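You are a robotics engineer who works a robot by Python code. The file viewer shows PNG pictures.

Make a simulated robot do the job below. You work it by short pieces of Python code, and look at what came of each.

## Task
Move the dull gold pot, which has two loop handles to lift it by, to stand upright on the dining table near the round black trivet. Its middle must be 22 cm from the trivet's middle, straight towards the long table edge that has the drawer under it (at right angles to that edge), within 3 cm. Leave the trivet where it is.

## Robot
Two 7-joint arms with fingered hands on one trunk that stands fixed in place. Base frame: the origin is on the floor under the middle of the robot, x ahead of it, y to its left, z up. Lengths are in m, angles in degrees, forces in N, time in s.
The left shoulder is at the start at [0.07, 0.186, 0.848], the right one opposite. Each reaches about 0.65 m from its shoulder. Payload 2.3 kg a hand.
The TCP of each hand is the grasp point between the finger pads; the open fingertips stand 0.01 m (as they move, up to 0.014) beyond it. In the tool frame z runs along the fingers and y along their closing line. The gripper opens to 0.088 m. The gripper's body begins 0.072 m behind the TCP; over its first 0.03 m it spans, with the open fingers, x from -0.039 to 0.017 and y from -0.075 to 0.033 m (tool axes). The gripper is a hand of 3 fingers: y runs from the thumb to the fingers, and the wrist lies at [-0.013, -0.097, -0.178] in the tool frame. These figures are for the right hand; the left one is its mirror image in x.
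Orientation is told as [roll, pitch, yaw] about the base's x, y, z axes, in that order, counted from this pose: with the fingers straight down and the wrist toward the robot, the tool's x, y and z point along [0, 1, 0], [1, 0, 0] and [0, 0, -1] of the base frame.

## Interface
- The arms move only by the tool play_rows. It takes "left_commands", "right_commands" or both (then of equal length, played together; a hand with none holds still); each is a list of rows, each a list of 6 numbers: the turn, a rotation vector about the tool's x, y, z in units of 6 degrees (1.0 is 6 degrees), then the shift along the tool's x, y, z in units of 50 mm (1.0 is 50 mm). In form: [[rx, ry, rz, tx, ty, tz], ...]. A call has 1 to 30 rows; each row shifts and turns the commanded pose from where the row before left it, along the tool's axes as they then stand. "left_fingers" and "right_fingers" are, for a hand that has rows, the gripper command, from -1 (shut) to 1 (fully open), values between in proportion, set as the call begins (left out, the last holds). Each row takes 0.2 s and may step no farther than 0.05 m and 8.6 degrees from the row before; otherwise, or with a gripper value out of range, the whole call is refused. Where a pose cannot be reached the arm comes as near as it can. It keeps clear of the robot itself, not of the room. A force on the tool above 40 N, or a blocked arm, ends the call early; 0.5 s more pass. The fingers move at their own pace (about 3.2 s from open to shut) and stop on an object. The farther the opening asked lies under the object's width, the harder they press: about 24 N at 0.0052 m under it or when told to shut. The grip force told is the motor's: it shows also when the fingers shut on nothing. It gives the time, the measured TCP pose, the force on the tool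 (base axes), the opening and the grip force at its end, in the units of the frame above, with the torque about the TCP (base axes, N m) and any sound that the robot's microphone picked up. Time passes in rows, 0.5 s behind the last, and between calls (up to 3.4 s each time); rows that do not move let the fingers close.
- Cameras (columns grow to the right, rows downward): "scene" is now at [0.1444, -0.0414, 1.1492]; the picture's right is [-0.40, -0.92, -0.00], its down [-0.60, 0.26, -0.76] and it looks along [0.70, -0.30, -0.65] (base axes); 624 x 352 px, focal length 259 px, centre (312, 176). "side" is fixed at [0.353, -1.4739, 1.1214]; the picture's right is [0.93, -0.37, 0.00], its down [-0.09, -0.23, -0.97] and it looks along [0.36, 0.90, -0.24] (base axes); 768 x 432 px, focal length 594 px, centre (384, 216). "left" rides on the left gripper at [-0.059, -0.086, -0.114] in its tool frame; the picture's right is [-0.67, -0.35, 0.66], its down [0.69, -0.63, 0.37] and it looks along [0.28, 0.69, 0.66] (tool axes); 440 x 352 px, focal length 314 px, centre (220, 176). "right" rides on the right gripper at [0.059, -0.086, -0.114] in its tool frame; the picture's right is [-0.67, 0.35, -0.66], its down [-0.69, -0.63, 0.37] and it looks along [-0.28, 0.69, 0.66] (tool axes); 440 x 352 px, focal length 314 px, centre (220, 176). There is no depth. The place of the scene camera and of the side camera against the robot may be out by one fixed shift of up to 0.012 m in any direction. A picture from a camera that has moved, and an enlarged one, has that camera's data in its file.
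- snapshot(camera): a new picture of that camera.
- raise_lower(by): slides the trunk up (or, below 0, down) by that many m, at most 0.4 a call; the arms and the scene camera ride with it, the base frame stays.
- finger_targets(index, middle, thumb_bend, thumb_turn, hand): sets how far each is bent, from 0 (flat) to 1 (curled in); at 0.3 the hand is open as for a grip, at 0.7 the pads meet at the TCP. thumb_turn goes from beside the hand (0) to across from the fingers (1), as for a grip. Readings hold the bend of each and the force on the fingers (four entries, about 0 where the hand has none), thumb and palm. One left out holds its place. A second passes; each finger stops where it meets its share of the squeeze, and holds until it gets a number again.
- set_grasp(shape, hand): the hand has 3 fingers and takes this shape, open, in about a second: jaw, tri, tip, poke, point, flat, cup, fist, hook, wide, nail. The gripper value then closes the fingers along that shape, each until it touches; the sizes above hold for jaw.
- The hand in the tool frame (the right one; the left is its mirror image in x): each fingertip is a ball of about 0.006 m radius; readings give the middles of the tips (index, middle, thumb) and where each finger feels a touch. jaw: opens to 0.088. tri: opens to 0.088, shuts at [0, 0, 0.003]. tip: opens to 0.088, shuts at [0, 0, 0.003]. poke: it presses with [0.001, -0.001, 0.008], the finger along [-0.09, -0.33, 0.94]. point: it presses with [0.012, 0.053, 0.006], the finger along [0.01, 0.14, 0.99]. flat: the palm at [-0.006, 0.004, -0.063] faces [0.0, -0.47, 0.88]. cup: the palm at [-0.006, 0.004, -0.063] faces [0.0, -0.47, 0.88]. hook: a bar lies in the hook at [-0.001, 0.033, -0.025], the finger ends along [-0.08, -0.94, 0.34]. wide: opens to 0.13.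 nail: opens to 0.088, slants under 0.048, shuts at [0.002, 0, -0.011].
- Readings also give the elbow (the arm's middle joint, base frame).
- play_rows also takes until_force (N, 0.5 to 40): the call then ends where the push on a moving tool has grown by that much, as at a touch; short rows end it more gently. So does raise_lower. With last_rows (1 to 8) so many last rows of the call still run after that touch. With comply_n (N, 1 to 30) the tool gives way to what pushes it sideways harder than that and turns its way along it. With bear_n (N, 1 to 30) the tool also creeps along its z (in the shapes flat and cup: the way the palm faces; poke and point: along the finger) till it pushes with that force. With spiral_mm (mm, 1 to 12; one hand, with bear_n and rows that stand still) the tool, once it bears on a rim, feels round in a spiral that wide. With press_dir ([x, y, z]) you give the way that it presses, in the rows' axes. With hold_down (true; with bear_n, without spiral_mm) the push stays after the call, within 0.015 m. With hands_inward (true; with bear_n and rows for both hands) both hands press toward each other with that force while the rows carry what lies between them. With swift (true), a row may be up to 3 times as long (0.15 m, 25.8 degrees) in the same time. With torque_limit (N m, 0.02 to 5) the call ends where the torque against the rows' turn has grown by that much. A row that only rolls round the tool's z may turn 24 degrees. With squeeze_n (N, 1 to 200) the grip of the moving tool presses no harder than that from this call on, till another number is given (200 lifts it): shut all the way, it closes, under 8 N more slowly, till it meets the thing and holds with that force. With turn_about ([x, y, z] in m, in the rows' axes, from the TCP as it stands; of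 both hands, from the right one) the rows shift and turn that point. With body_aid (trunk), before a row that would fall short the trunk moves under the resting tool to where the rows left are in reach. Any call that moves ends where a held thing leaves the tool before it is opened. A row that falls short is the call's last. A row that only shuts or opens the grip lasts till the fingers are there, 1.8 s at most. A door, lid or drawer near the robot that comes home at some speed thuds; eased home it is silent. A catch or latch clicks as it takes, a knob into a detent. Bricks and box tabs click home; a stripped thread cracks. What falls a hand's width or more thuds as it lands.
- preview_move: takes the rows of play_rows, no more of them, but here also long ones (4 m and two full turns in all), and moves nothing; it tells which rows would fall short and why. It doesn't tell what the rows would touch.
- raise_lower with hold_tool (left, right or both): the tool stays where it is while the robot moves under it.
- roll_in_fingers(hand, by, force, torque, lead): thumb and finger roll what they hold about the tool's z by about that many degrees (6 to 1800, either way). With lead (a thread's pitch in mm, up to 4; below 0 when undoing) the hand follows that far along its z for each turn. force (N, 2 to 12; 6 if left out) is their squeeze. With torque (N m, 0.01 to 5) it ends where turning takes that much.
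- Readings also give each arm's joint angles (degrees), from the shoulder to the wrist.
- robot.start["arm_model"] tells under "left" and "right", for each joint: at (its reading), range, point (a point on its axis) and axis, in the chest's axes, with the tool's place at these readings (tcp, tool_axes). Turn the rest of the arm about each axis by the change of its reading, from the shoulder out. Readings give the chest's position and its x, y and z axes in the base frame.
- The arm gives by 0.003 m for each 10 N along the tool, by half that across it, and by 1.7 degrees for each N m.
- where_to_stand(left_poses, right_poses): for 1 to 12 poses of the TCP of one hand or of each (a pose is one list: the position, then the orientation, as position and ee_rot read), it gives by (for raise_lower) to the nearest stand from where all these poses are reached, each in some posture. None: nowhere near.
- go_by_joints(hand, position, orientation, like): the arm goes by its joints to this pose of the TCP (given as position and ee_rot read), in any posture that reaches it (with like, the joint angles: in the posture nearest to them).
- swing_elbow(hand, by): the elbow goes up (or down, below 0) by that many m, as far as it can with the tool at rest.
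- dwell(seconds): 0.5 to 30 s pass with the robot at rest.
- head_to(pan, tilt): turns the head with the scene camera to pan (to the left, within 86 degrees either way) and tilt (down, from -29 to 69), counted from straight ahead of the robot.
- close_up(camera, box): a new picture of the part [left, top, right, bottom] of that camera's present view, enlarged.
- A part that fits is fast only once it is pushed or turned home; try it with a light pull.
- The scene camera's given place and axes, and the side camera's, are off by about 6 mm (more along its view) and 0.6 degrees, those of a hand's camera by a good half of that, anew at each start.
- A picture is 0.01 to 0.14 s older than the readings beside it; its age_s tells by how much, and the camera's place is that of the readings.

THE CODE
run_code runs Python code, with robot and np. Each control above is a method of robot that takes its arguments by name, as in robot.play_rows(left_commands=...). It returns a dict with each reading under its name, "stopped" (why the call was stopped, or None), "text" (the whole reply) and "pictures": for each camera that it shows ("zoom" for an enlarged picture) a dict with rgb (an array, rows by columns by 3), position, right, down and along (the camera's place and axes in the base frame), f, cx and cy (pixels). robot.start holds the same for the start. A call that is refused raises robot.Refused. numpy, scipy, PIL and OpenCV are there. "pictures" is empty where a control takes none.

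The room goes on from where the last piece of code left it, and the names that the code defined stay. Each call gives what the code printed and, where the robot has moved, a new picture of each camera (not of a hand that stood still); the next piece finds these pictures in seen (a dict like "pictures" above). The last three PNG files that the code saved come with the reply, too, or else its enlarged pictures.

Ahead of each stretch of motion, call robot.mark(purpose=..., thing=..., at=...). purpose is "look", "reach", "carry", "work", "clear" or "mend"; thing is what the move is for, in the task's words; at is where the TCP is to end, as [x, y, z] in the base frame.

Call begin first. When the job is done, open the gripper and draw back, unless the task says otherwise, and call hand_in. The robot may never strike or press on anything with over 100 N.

Request:
begin()

```text
The code runs in /workdir/runs/start0.
t: 0.0
left_position: [0.4448, -0.0036, 0.9668]
left_ee_rot: [0.1, 0.1, 0.0]
left_ft_force: [-0.5, 0.1, 0.5]
left_torque: [0.0, 0.02, 0.03]
left_width: 0.0874
left_grip_force: 0.0
left_shape: jaw
left_bend: [0.3, 0.3, 0.3, 0.97]
left_finger forces: [0.0, 0.1, 0.0, 0.1, 0.1, 0.0]
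left_fingertips: [[-0.0051, 0.0495, 0.0014], [0.0095, 0.0505, 0.0023], [-0.0007, -0.0499, 0.001]]
left_joint angles: [139.7, -12.1, 79.3, 23.7, 107.2, 95.9, -144.4]
left_elbow: [0.2148, 0.1166, 1.011]
right_position: [0.2523, -0.3548, 0.9358]
right_ee_rot: [0.0, 0.1, 0.0]
right_ft_force: [0.3, -0.5, 0.5]
right_torque: [0.02, 0.02, 0.0]
right_width: 0.0876
right_grip_force: 0.1
right_shape: jaw
right_bend: [0.3, 0.3, 0.3, 0.97]
right_finger forces: [0.1, 0.0, 0.0, 0.1, 0.1, 0.0]
right_fingertips: [[0.005, 0.0492, 0.0032], [-0.0094, 0.0493, 0.0027], [0.0002, -0.0504, 0.0016]]
right_joint angles: [156.8, -12.0, -97.6, 95.1, -120.6, 99.9, 92.1]
right_elbow: [0.1545, -0.1612, 1.0582]
trunk travel left (down, up): [-0.406, 0.434]
chest position: [0.0036, -0.0021, 0.8473]
chest axes: [[1.0, -0.0002, -0.0037], [0.0002, 1.0, 0.0019], [0.0037, -0.0019, 1.0]]
head pan, tilt: [-23.5, 40.5]
at 0 s; pictures: scene, right, left, side
```

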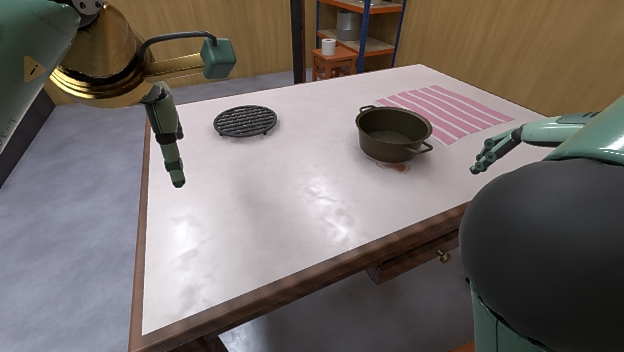

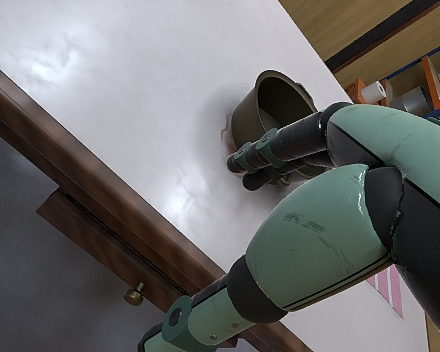

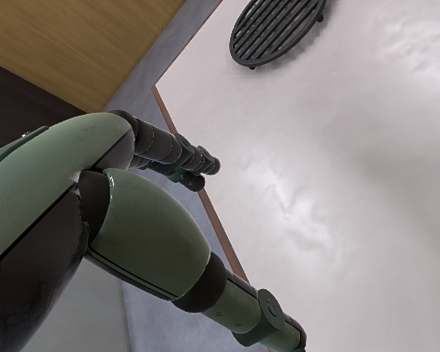

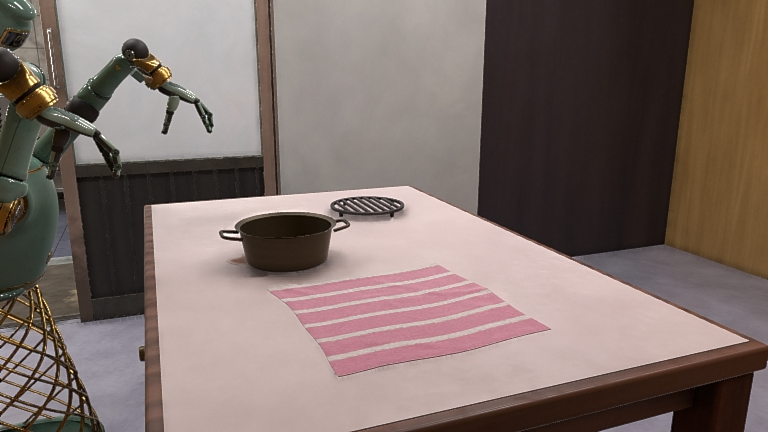

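```python
from PIL import Image
import json
S=robot.start
print(S.keys())
for k,p in S['pictures'].items():
    print(k,{a:b for a,b in p.items() if a!='rgb'})
print(S['arm_model'])
r=robot.close_up(camera='scene',box=[340,90,450,180]); z1=r['pictures']['zoom']; print({a:b for a,b in z1.items() if a!='rgb'}, z1['rgb'].shape)
r=robot.close_up(camera='side',box=[205,185,365,290]); z2=r['pictures']['zoom']; print({a:b for a,b in z2.items() if a!='rgb'}, z2['rgb'].shape)
r=robot.close_up(camera='scene',box=[195,90,295,150]); z3=r['pictures']['zoom']; print({a:b for a,b in z3.items() if a!='rgb'}, z3['rgb'].shape)
```

```text
dict_keys(['stopped', 'text', 't', 'left_position', 'left_ee_rot', 'left_ft_force', 'left_torque', 'left_width', 'left_grip_force', 'left_shape', 'left_bend', 'left_finger forces', 'left_fingertips', 'left_joint angles', 'left_elbow', 'right_position', 'right_ee_rot', 'right_ft_force', 'right_torque', 'right_width', 'right_grip_force', 'right_shape', 'right_bend', 'right_finger forces', 'right_fingertips', 'right_joint angles', 'right_elbow', 'trunk travel left (down, up)', 'chest position', 'chest axes', 'head pan, tilt', 'pictures', 'arm_model'])
scene {'position': array([ 0.1444, -0.0414,  1.1492]), 'right': array([-3.994e-01, -9.168e-01, -3.000e-04]), 'down': array([-0.5976,  0.2606, -0.7583]), 'along': array([ 0.6952, -0.3027, -0.6519]), 'f': 258.8, 'cx': 312.0, 'cy': 176.0, 'age_s': 0.132}
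right {'position': array([ 0.1656, -0.2967,  1.0479]), 'right': array([ 0.3498, -0.67  ,  0.6548]), 'down': array([-0.6302, -0.6854, -0.3648]), 'along': array([ 0.6932, -0.2851, -0.6619]), 'f': 314.0, 'cx': 220.0, 'cy': 176.0, 'age_s': 0.14}
left {'position': array([ 0.3586, -0.0617,  1.0798]), 'right': array([-0.3488, -0.6699, -0.6555]), 'down': array([-0.6292,  0.6858, -0.3659]), 'along': array([ 0.6946,  0.2847, -0.6607]), 'f': 314.0, 'cx': 220.0, 'cy': 176.0, 'age_s': 0.123}
side {'position': array([ 0.353 , -1.4739,  1.1214]), 'right': array([ 0.9294, -0.3691,  0.    ]), 'down': array([-0.0898, -0.2261, -0.97  ]), 'along': array([ 0.358 ,  0.9014, -0.2433]), 'f': 593.5, 'cx': 384.0, 'cy': 216.0, 'age_s': 0.127}
{'left': {'at': [139.67, -12.14, 79.27, 23.68, 107.15, 95.92, -144.4], 'range': [[-66.0, 170.0], [-23.0, 147.0], [-147.0, 147.0], [2.0, 144.0], [-164.0, 164.0], [-115.0, 115.0], [-172.0, 172.0]], 'point': [[0.0669, 0.1338, -0.0003], [0.0669, 0.1875, -0.0004], [0.1101, 0.1732, 0.051], [0.2112, 0.1176, 0.1644], [0.2561, 0.0969, 0.2159], [0.3395, 0.014, 0.2984], [0.3729, 0.0139, 0.2547]], 'axis': [[0.0, -1.0, 0.0019], [-0.7647, 0.0012, 0.6443], [-0.6299, 0.2089, -0.748], [0.7766, 0.1809, -0.6035], [-0.5806, 0.5773, -0.5741], [0.4627, 0.8142, 0.3507], [-0.6065, 0.0022, 0.7951]], 'slides': [False, False, False, False, False, False, False], 'tcp': [0.4374, 0.0009, 0.1212], 'tool_axes': [[-0.0001, 1.0, -0.0028], [1.0, 0.0002, 0.0059], [0.0059, -0.0028, -1.0]]}, 'right': {'at': [156.75, -11.98, -97.57, 95.1, -120.56, 99.88, 92.13], 'range': [[-66.0, 170.0], [-23.0, 147.0], [-147.0, 147.0], [2.0, 144.0], [-164.0, 164.0], [-115.0, 115.0], [-172.0, 172.0]], 'point': [[0.0669, -0.1306, 0.0002], [0.0669, -0.1843, 0.0003], [0.0932, -0.17, 0.0621], [0.1535, -0.1588, 0.2118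], [0.1572, -0.2225, 0.2438], [0.1465, -0.3638, 0.2671], [0.1799, -0.3639, 0.2233]], 'axis': [[0.0, -1.0, 0.0019], [0.9203, -0.0007, -0.3913], [0.3828, 0.2093, 0.8998], [0.9229, -0.1295, -0.3625], [-0.0745, -0.984, 0.1617], [0.7944, 0.0394, 0.6061], [0.6066, -0.0023, -0.795]], 'slides': [False, False, False, False, False, False, False], 'tcp': [0.2444, -0.3516, 0.0898], 'tool_axes': [[-0.0004, 1.0, -0.0031], [1.0, 0.0004, 0.006], [0.006, -0.0031, -1.0]]}}
{'position': array([ 0.1444, -0.0414,  1.1492]), 'right': array([-3.994e-01, -9.168e-01, -3.000e-04]), 'down': array([-0.5976,  0.2606, -0.7583]), 'along': array([ 0.6952, -0.3027, -0.6519]), 'f': 1012.3, 'cx': -12.6, 'cy': 336.4, 'age_s': 0.132} (352, 624, 3)
{'position': array([ 0.353 , -1.4739,  1.1214]), 'right': array([ 0.9294, -0.3691,  0.    ]), 'down': array([-0.0898, -0.2261, -0.97  ]), 'along': array([ 0.358 ,  0.9014, -0.2433]), 'f': 2441.6, 'cx': 791.3, 'cy': 127.5, 'age_s': 0.127} (432, 768, 3)
{'position': array([ 0.1444, -0.0414,  1.1492]), 'right': array([-3.994e-01, -9.168e-01, -3.000e-04]), 'down': array([-0.5976,  0.2606, -0.7583]), 'along': array([ 0.6952, -0.3027, -0.6519]), 'f': 1518.5, 'cx': 705.1, 'cy': 504.5, 'age_s': 0.132} (352, 624, 3)
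at 0 s; pictures: 002_zoom.png, 003_zoom.png, 004_zoom.png
```

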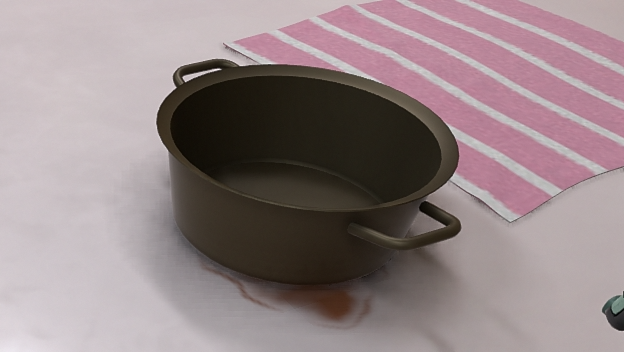

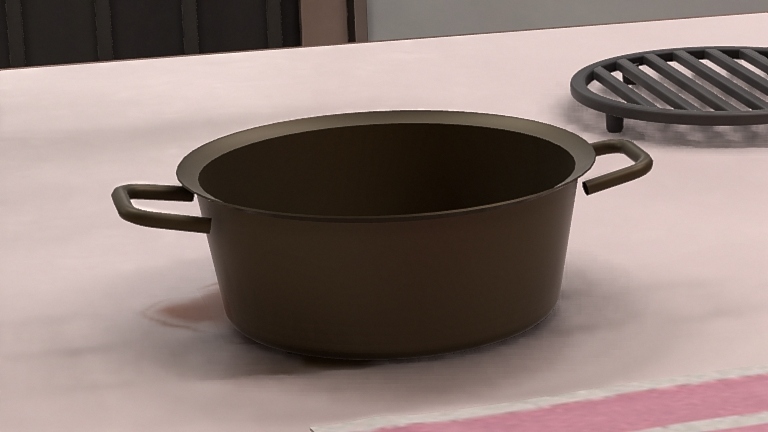

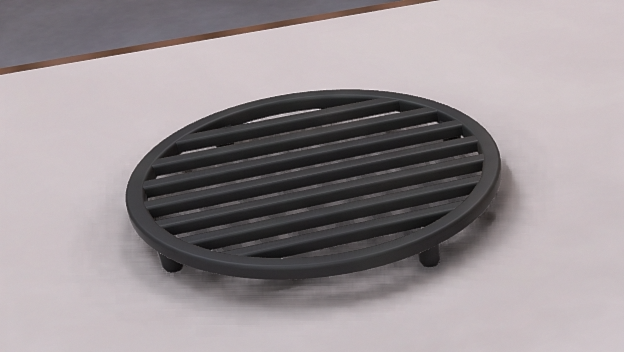

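```python
import cv2
P0=S['pictures']
def ray(p,u,v):
    d=p['along']+p['right']*(u-p['cx'])/p['f']+p['down']*(v-p['cy'])/p['f']
    return np.array(p['position']),d/np.linalg.norm(d)
def onz(p,u,v,z):
    o,d=ray(p,u,v); return o+d*(z-o[2])/d[2]
def proj(p,X):
    X=np.asarray(X,float)-p['position']
    w=X@p['along']
    return np.stack([p['cx']+p['f']*(X@p['right'])/w,p['cy']+p['f']*(X@p['down'])/w],-1)
def tri(*obs):
    A=np.zeros((3,3));b=np.zeros(3);rs=[]
    for p,u,v in obs:
        o,d=ray(p,u,v);M=np.eye(3)-np.outer(d,d);A+=M;b+=M@o;rs.append((o,M))
    X=np.linalg.solve(A,b)
    return X.round(4),[round(float(np.linalg.norm(M@(X-o))),4) for o,M in rs]
def zoom(cam,box):
    return robot.close_up(camera=cam,box=box)['pictures']['zoom']
def save(p,name,s=2):
    im=Image.fromarray(p['rgb'] if isinstance(p,dict) else p); im=im.resize((int(im.width*s),int(im.height*s)),Image.LANCZOS); im.save(name)
z4=zoom('side',[310,175,430,235])
save(P0['scene'],'a.png',2);save(P0['side'],'b.png',2);save(z4,'c.png',1)
```

```text
at 0 s; pictures: a.png, b.png, c.png
```

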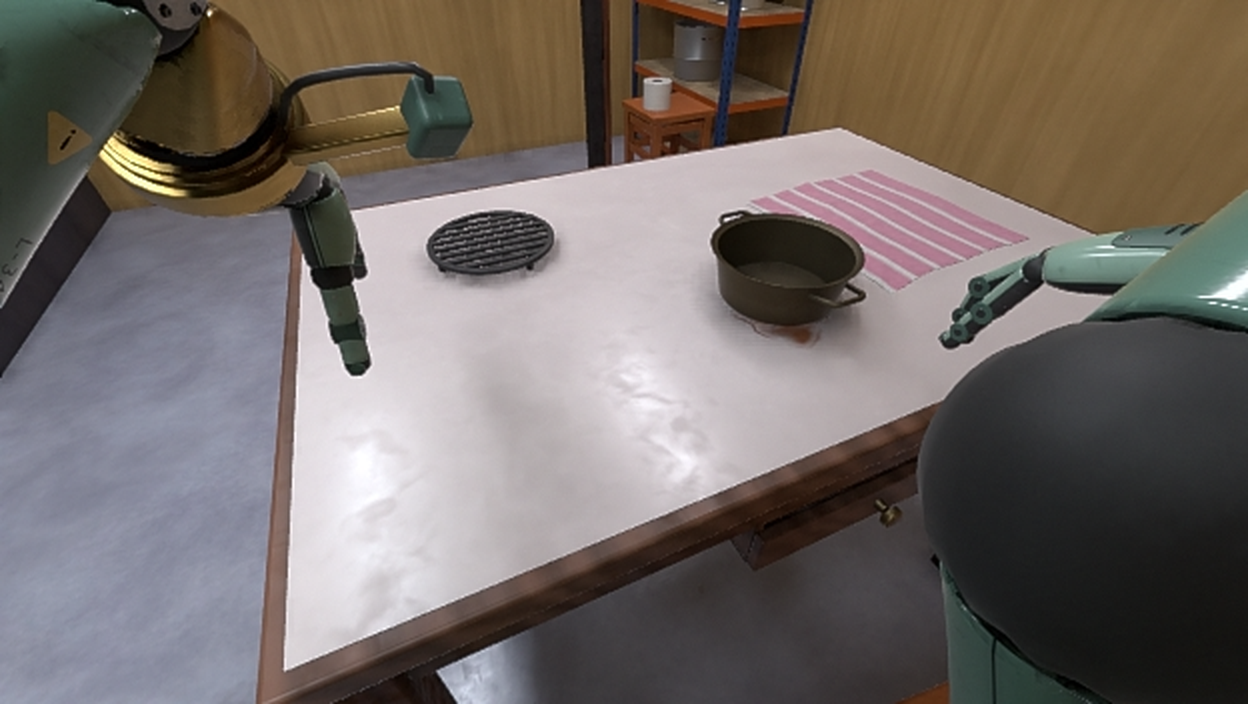

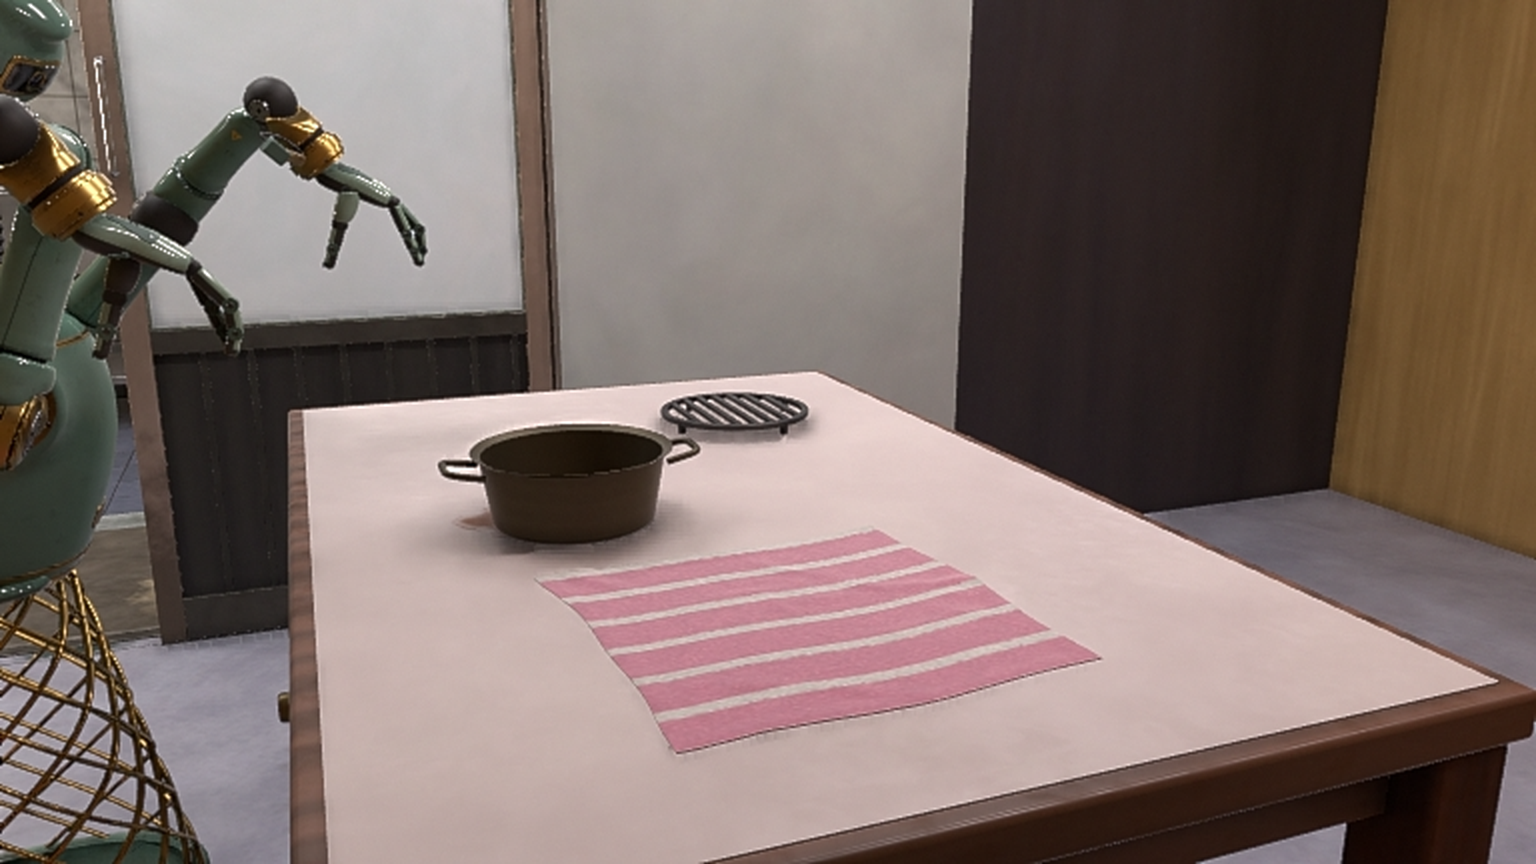

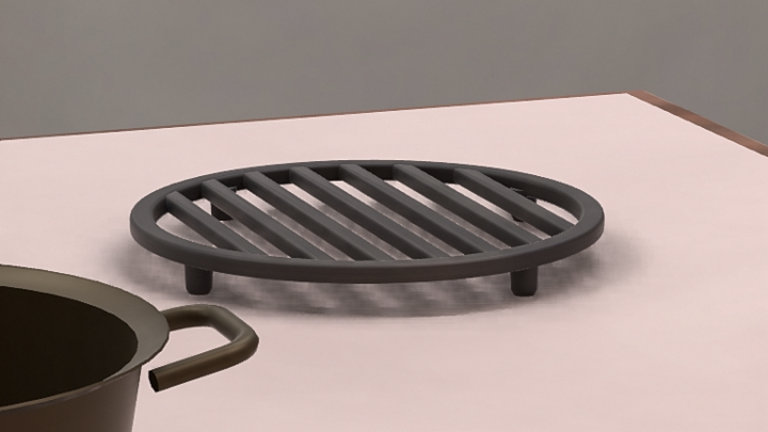

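```python
sc,sd=P0['scene'],P0['side']
print('near-left white corner',tri((sc,142.3,335.3),(sd,151.2,205.3)))
print('far-right white',tri((sc,419.5,63.8),(sd,749.5,341)))
print('far-left white',tri((P0['left'],155.5,85),(sd,408,186.3)))
print('cloth near left',tri((sc,448,145),(sd,268,290)))
print('cloth near right',tri((sc,514.5,119),(sd,338.5,376.5)))
print('cloth far right',tri((sc,436,85),(sd,551,329)))
print('cloth far left',tri((sc,375,101),(sd,436.5,264)))
for z in (0.74,0.75,0.76):
    print(z)
    for p,u,v in [(sc,142.3,335.3),(sc,468,202),(sc,419.5,63.8),(sd,151.2,205.3),(sd,164,431),(sd,749.5,341),(sd,408,186.3),(P0['left'],155.5,85)]:
        print('  ',onz(p,u,v,z).round(3))
```

```text
near-left white corner (array([0.3429, 0.1115, 0.7789]), [0.0031, 0.0031])
far-right white (array([ 1.0726, -0.9793,  0.7683]), [0.0003, 0.0003])
far-left white (array([1.0537, 0.1018, 0.7761]), [0.0037, 0.0037])
cloth near left (array([ 0.5105, -0.5797,  0.7779]), [0.0017, 0.0017])
cloth near right (array([ 0.5377, -0.8718,  0.7733]), [0.0036, 0.0036])
cloth far right (array([ 0.8443, -0.8583,  0.7718]), [0.0004, 0.0004])
cloth far left (array([ 0.8154, -0.5638,  0.7754]), [0.002, 0.002])
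0.74
   [0.36  0.126 0.74 ]
   [ 0.366 -0.507  0.74 ]
   [ 1.142 -1.05   0.74 ]
   [0.345 0.3   0.74 ]
   [ 0.341 -0.861  0.74 ]
   [ 1.13 -0.94  0.74]
   [1.136 0.284 0.74 ]
   [1.126 0.119 0.74 ]
0.75
   [0.355 0.122 0.75 ]
   [ 0.361 -0.496  0.75 ]
   [ 1.118 -1.025  0.75 ]
   [0.345 0.253 0.75 ]
   [ 0.341 -0.877  0.75 ]
   [ 1.109 -0.954  0.75 ]
   [1.116 0.238 0.75 ]
   [1.103 0.114 0.75 ]
0.76
   [0.349 0.118 0.76 ]
   [ 0.355 -0.485  0.76 ]
   [ 1.094 -1.     0.76 ]
   [0.345 0.207 0.76 ]
   [ 0.341 -0.893  0.76 ]
   [ 1.089 -0.968  0.76 ]
   [1.095 0.192 0.76 ]
   [1.081 0.109 0.76 ]
at 0 s; pictures: none, as the robot has not moved
```

```python
za=zoom('scene',[400,125,440,165]); zb=zoom('side',[210,215,260,250]); zc=zoom('side',[315,205,365,245]); zd=zoom('scene',[350,95,390,125])
zr=zoom('right',[215,55,335,195]); zl=zoom('left',[220,0,340,80])
for n,p in zip('za zb zc zd zr zl'.split(),[za,zb,zc,zd,zr,zl]): print(n,p['f'],p['cx'],p['cy'],p['rgb'].shape)
save(np.vstack([za['rgb'],zd['rgb']]),'a.png',1.5)
save(np.vstack([zb['rgb'],zc['rgb']]),'b.png',1)
save(np.hstack([zr['rgb'],zl['rgb']]),'c.png',1.5)
```

```text
za 2277.8 -638.4 448.8 (352, 624, 3)
zb 7324.9 2223.1 12.3 (432, 768, 3)
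zc 6409.3 859.2 118.8 (432, 768, 3)
zd 3037.0 -368.5 950.4 (352, 624, 3)
zr 789.6 81.7 304.2 (352, 440, 3)
zl 1151.5 0.0 645.3 (352, 440, 3)
at 0 s; pictures: a.png, b.png, c.png
```

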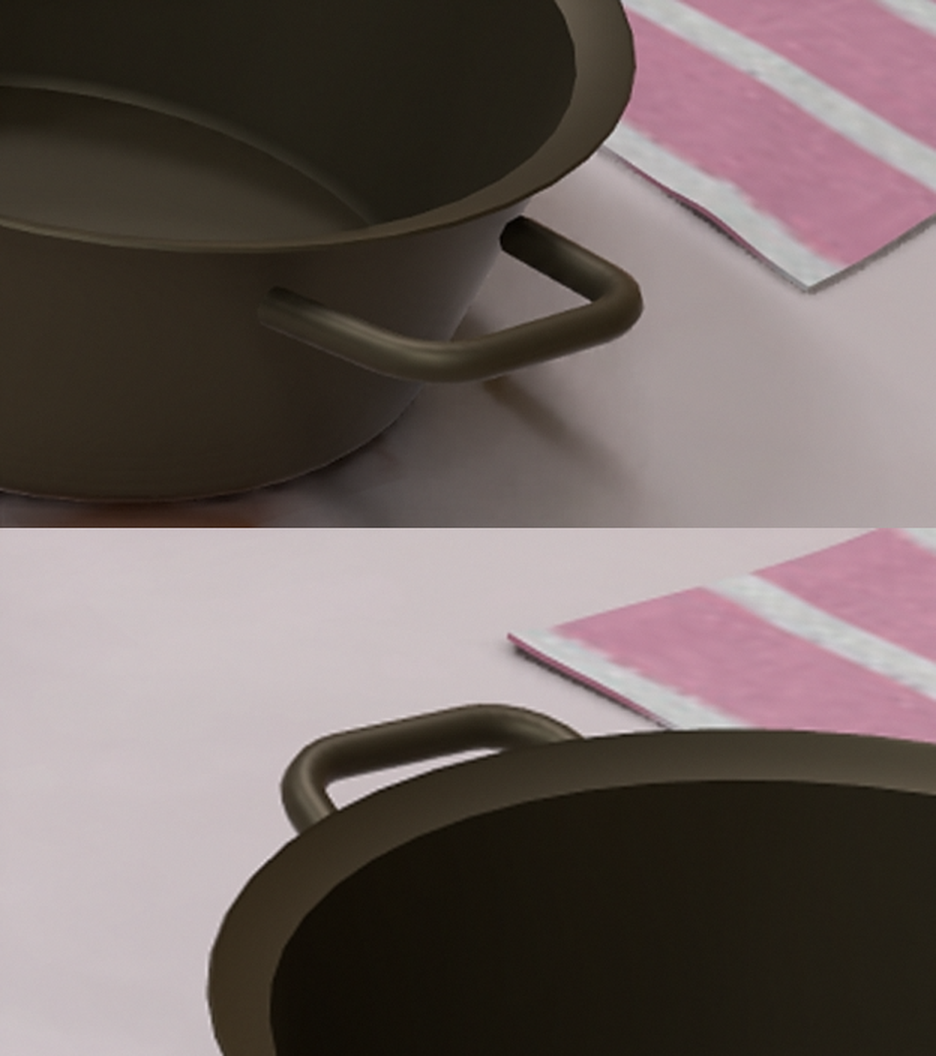

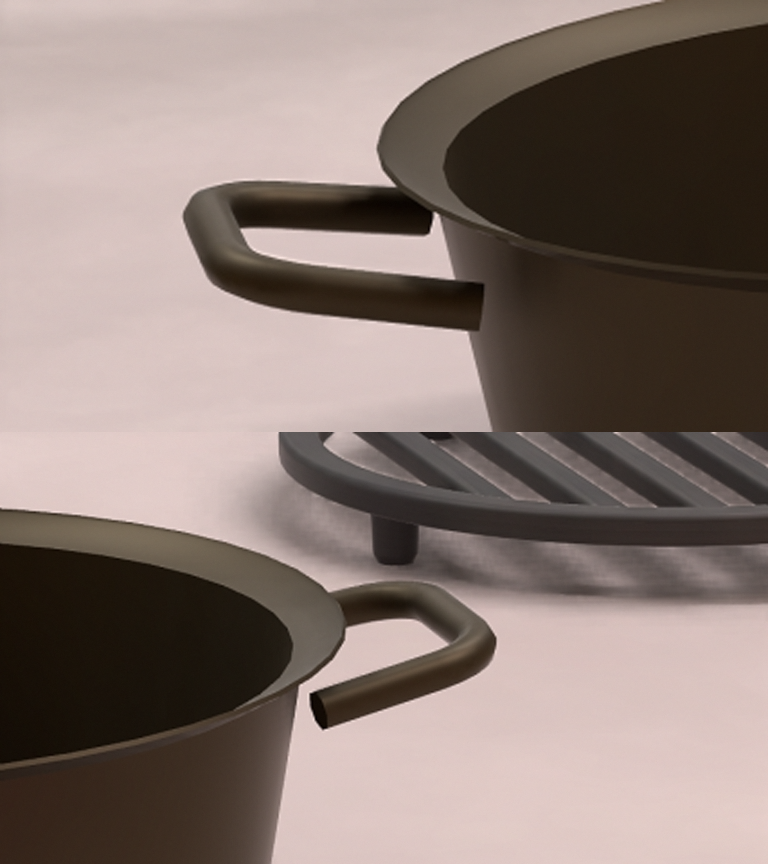

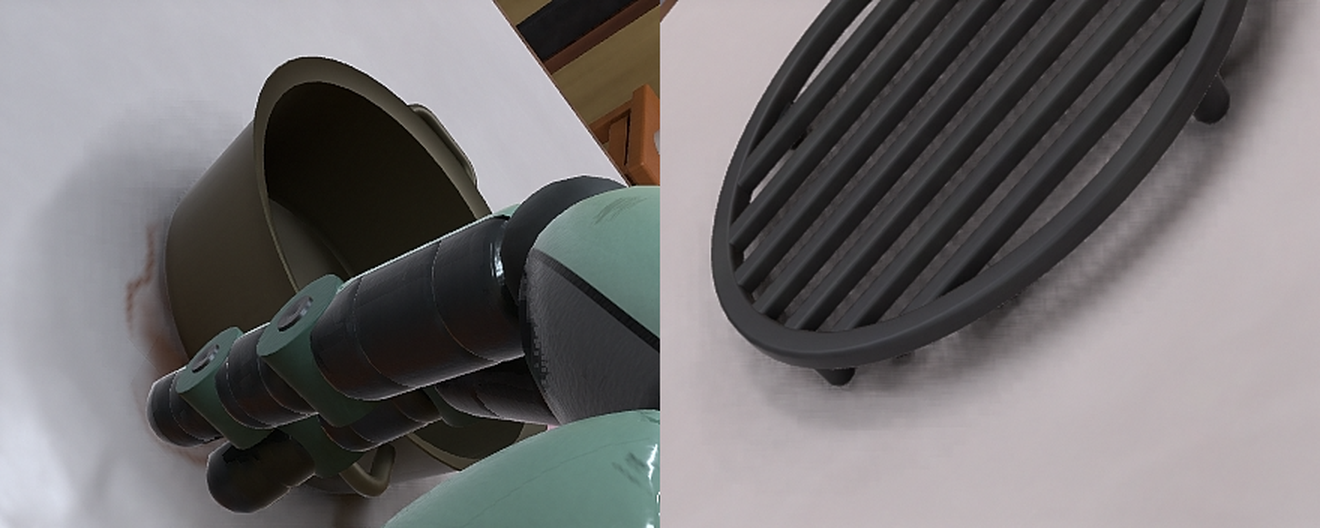

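```python
from scipy.optimize import least_squares
print('near handle root left',tri((za,267/1.5,306/1.5),(zb,430,213)))
print('near handle root right',tri((za,512/1.5,233/1.5),(zb,482,306)))
print('near handle corner left',tri((za,445/1.5,365/1.5),(zb,205,203)))
print('near handle corner right',tri((za,632/1.5,303/1.5),(zb,228,275)))
print('far handle corner left',tri((zd,298/1.5,(765-528)/1.5),(zc,425,595-432)))
print('far handle corner right',tri((zd,500/1.5,(720-528)/1.5),(zc,482,648-432)))
def fitcircle(obs,x0):
    def res(x):
        out=[]
        for p,pts in obs:
            for u,v in pts:
                X=onz(p,u,v,x[2]); out.append(np.hypot(X[0]-x[0],X[1]-x[1])-x[3])
        return out
    s=least_squares(res,x0); return s.x.round(4),np.round(s.fun,4)
rim1=[(157,122),(175,90),(240,67),(290,65),(360,76),(420,104),(450,133),(459,158),(445,184),(400,204),(340,211),(270,202),(200,175),(170,150)]
rim2=[(177,174),(200,146),(280,120),(400,110),(500,115),(570,131),(596,154),(570,183),(480,208),(360,220),(260,214),(200,195)]
print('rim',fitcircle([(z1,rim1),(z2,rim2)],[.55,-.45,.85,.1]))
tr1=[(126,198),(150,152),(220,112),(300,93),(360,89),(430,98),(480,124),(500,160),(480,205),(420,238),(330,262),(250,268),(180,255),(140,228)]
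tr2=[(130,215),(170,183),(260,165),(360,160),(470,166),(560,183),(604,213),(570,243),(480,260),(370,266),(250,260),(170,243)]
print('trivet',fitcircle([(z3,tr1),(z4,tr2)],[.85,-.1,.8,.1]))
print('feet',tri((z3,429,265),(z4,199,293)),tri((z3,429,265),(zl,(1212-660)/1.5,118/1.5)),tri((z3,172,270),(zl,(838-660)/1.5,382/1.5)))
```

```text
near handle root left (array([ 0.4905, -0.411 ,  0.8298]), [0.0008, 0.0008])
near handle root right (array([ 0.4906, -0.4624,  0.83  ]), [0.0003, 0.0003])
near handle corner left (array([ 0.4582, -0.4178,  0.8367]), [0.0004, 0.0004])
near handle corner right (array([ 0.4577, -0.4557,  0.837 ]), [0.0008, 0.0008])
far handle corner left (array([ 0.6875, -0.4194,  0.8343]), [0.0024, 0.0024])
far handle corner right (array([ 0.6865, -0.4555,  0.8344]), [0.0016, 0.0016])
rim (array([ 0.5711, -0.4356,  0.8442,  0.0904]), array([-0.003 , -0.0044, -0.0049, -0.0039, -0.002 , -0.0031, -0.0023,
       -0.0003,  0.0003, -0.0006, -0.0003, -0.0013, -0.002 , -0.0029,
       -0.0014,  0.0004,  0.0056,  0.004 ,  0.0035,  0.0037,  0.0034,
        0.0035,  0.0025,  0.0043,  0.0029, -0.0017]))
trivet (array([ 0.833 , -0.1322,  0.7936,  0.0899]), array([-0.0032, -0.0075, -0.01  , -0.0098, -0.0073, -0.0037, -0.0017,
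        0.0018,  0.0055,  0.0038,  0.0036,  0.0051,  0.0036, -0.0005,
       -0.0072, -0.0015,  0.0035,  0.0052,  0.0063,  0.0083,  0.0093,
        0.0092,  0.0033, -0.0022, -0.0057, -0.0083]))
feet (array([ 0.7604, -0.1673,  0.7732]), [0.0037, 0.0037]) (array([ 0.7159, -0.1637,  0.7999]), [0.006, 0.006]) (array([ 0.8294, -0.0639,  0.754 ]), [0.007, 0.007])
at 0 s; pictures: none, as the robot has not moved
```

```python
zh=zoom('side',[140,60,240,145]); zh2=zoom('side',[20,95,140,190])
def grid_overlay(p,org,ey,ez,ys,zs):
    im=p['rgb'].copy()
    for y in ys:
        for z in zs:
            u,v=proj(p,org+ey*y+ez*z); cv2.circle(im,(int(round(u)),int(round(v))),2 if abs(y)+abs(z)>1e-6 else 4,(255,0,0),-1)
    return im
ys=np.arange(-0.1,0.081,0.02);zs=np.arange(-0.12,0.021,0.02)
a=grid_overlay(zh,np.array(S['left_position']),np.array([1,0,0]),np.array([0,0,-1]),ys,zs)
b=grid_overlay(zh2,np.array(S['right_position']),np.array([1,0,0]),np.array([0,0,-1]),ys,zs)
R0=np.array([[0,1,0],[1,0,0],[0,0,-1]],float).T
for im,p,h in((a,zh,'left'),(b,zh2,'right')):
    for t in S[h+'_fingertips']:
        u,v=proj(p,np.array(S[h+'_position'])+R0@np.array(t)); cv2.circle(im,(int(u),int(v)),3,(255,255,0),-1)
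save(a,'a.png',2);save(b,'b.png',2)
for o in ([0,-60,-58],[0,-45,-58],[0,-75,-58]):
    print(o,robot.where_to_stand(left_poses=[[0.457,-0.437,0.836]+o])['text'])
for o in ([0,-60,-22],[0,-45,-22]):
    print(o,robot.where_to_stand(right_poses=[[0.687,-0.437,0.836]+o])['text'])
for o in ([0,0,0],[0,-30,0],[0,-60,0]):
    print(o,robot.where_to_stand(right_poses=[[0.457,-0.437,0.836]+o,[0.498,-0.132,0.836]+o])['text'])
```

```text
[0, -60, -58] by: None
[0, -45, -58] by: None
[0, -75, -58] by: None
[0, -60, -22] by: None
[0, -45, -22] by: None
[0, 0, 0] by: 0.1
[0, -30, 0] by: 0.0
[0, -60, 0] by: 0.0
at 0 s; pictures: scene, side, a.png, b.png
```

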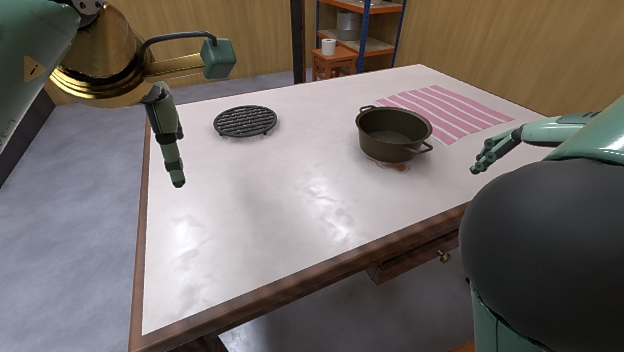

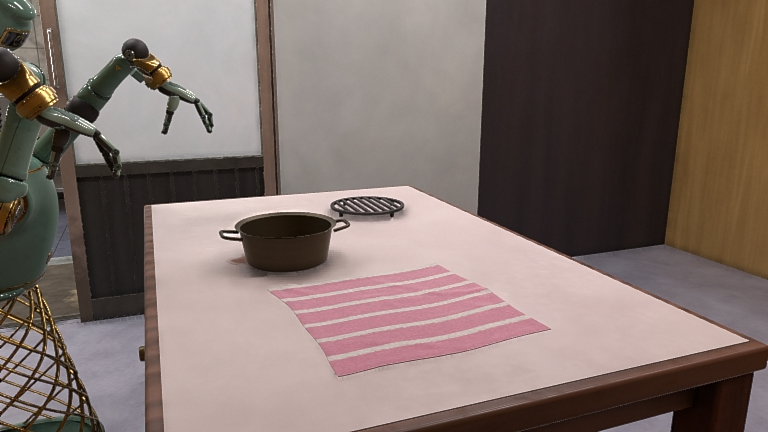

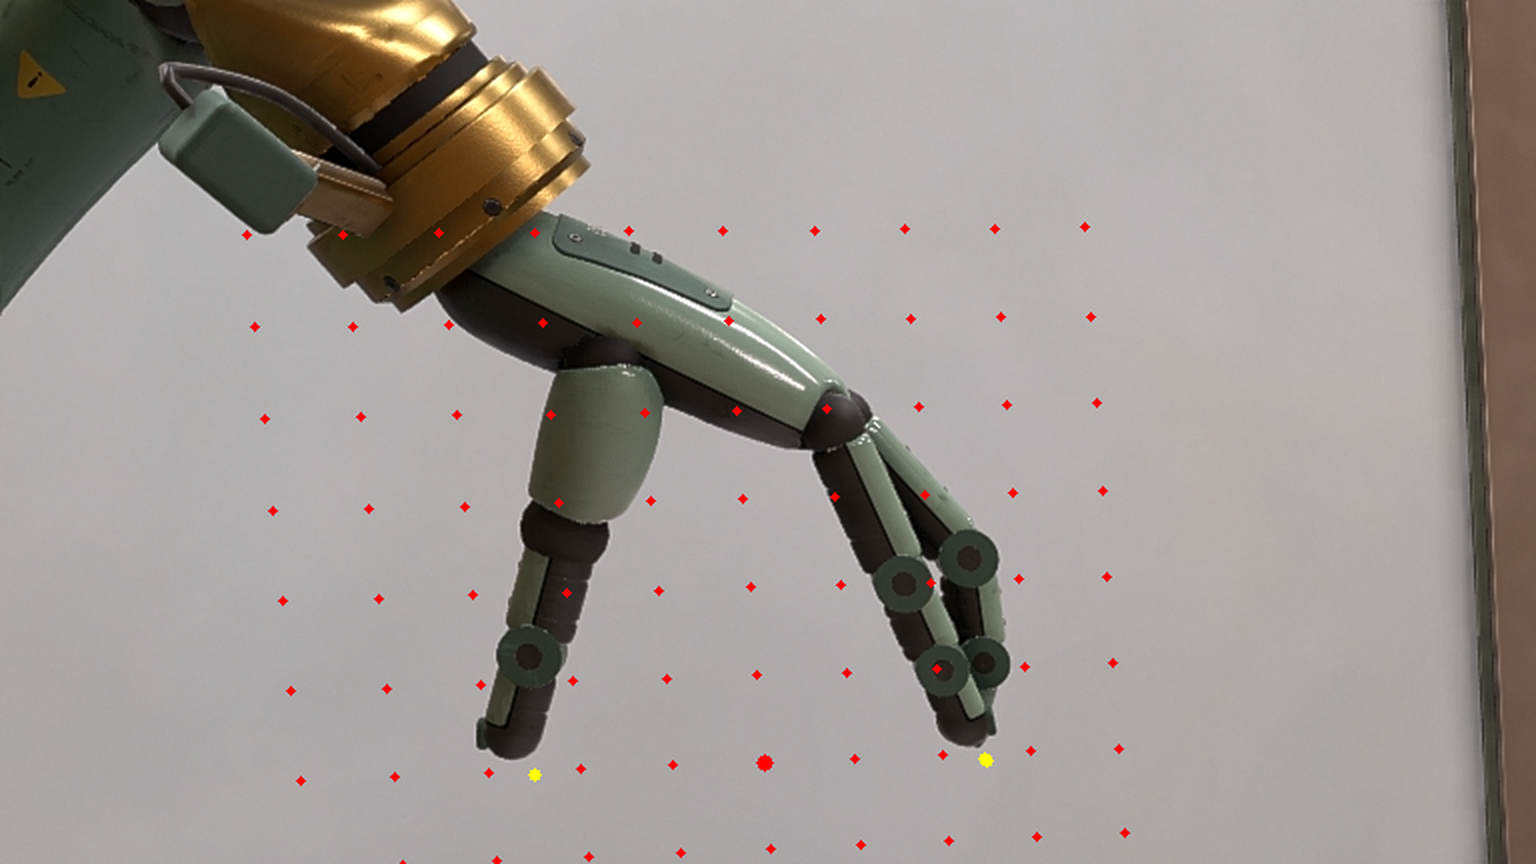

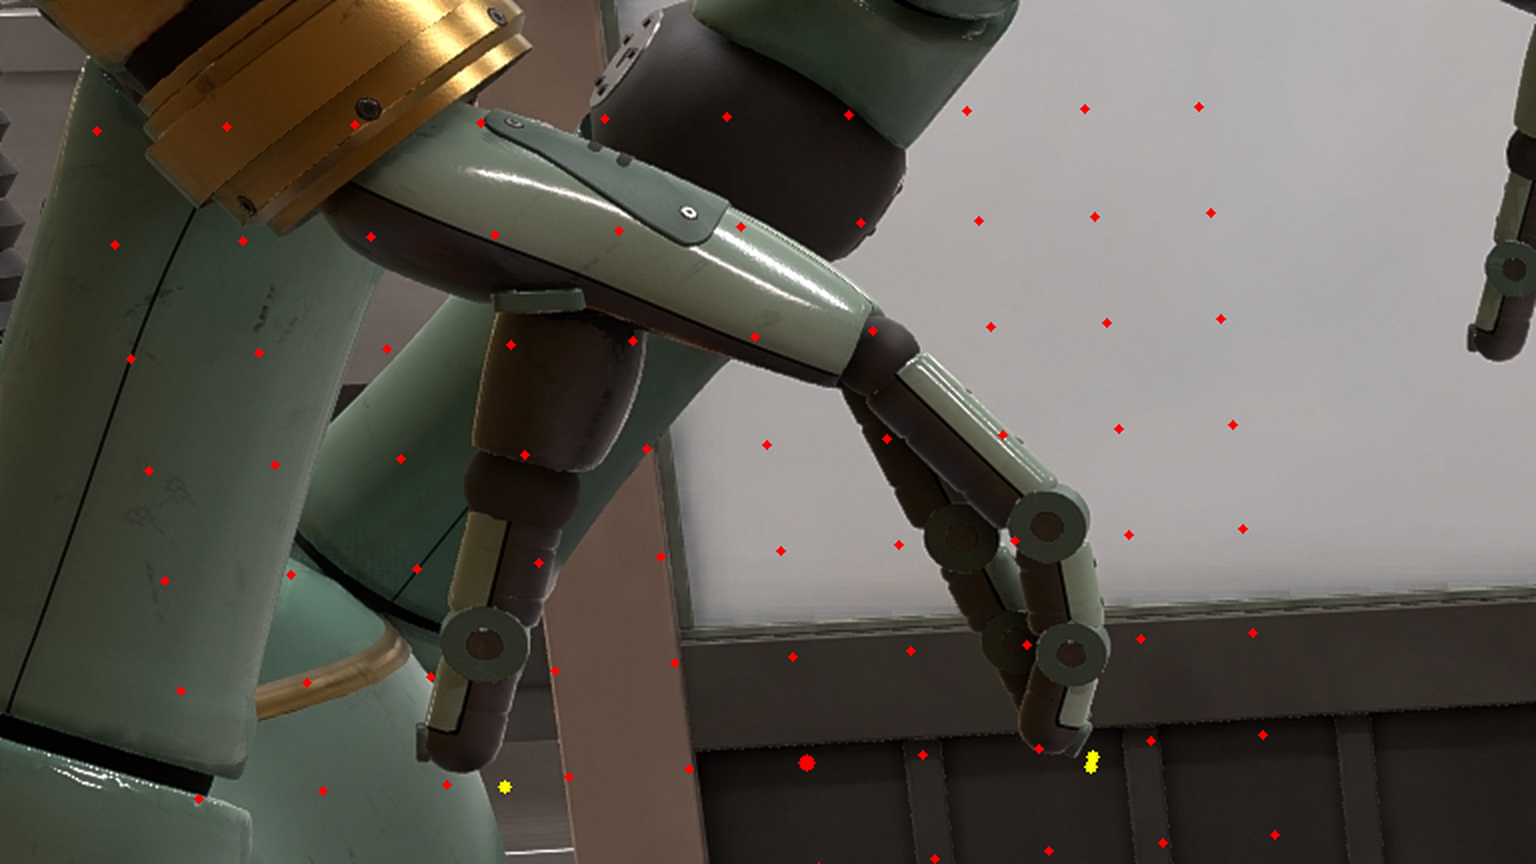

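```python
zs1=zoom('scene',[145,120,205,195]); zs2=zoom('scene',[460,135,530,185]); zs3=zoom('scene',[120,310,180,350]); zs4=zoom('scene',[395,52,455,88])
zs5=zoom('side',[130,192,180,222]); zs6=zoom('side',[715,325,768,360])
save(np.vstack([zs1['rgb'],zs2['rgb']]),'a.png',1.5)
save(np.vstack([zs3['rgb'],zs4['rgb']]),'b.png',1)
save(np.vstack([zs5['rgb'],zs6['rgb']]),'c.png',1)
for p,h in ((zs1,'left'),(zs2,'right')):
    print([ (proj(p,np.array(S[h+'_position'])+R0@np.array(t))*1.5).round() for t in S[h+'_fingertips']])
```

```text
[array([557.,  78.]), array([477.,  96.]), array([568., 388.])]
[array([285., 353.]), array([368., 321.]), array([1163.,  901.])]
at 0 s; pictures: a.png, b.png, c.png
```

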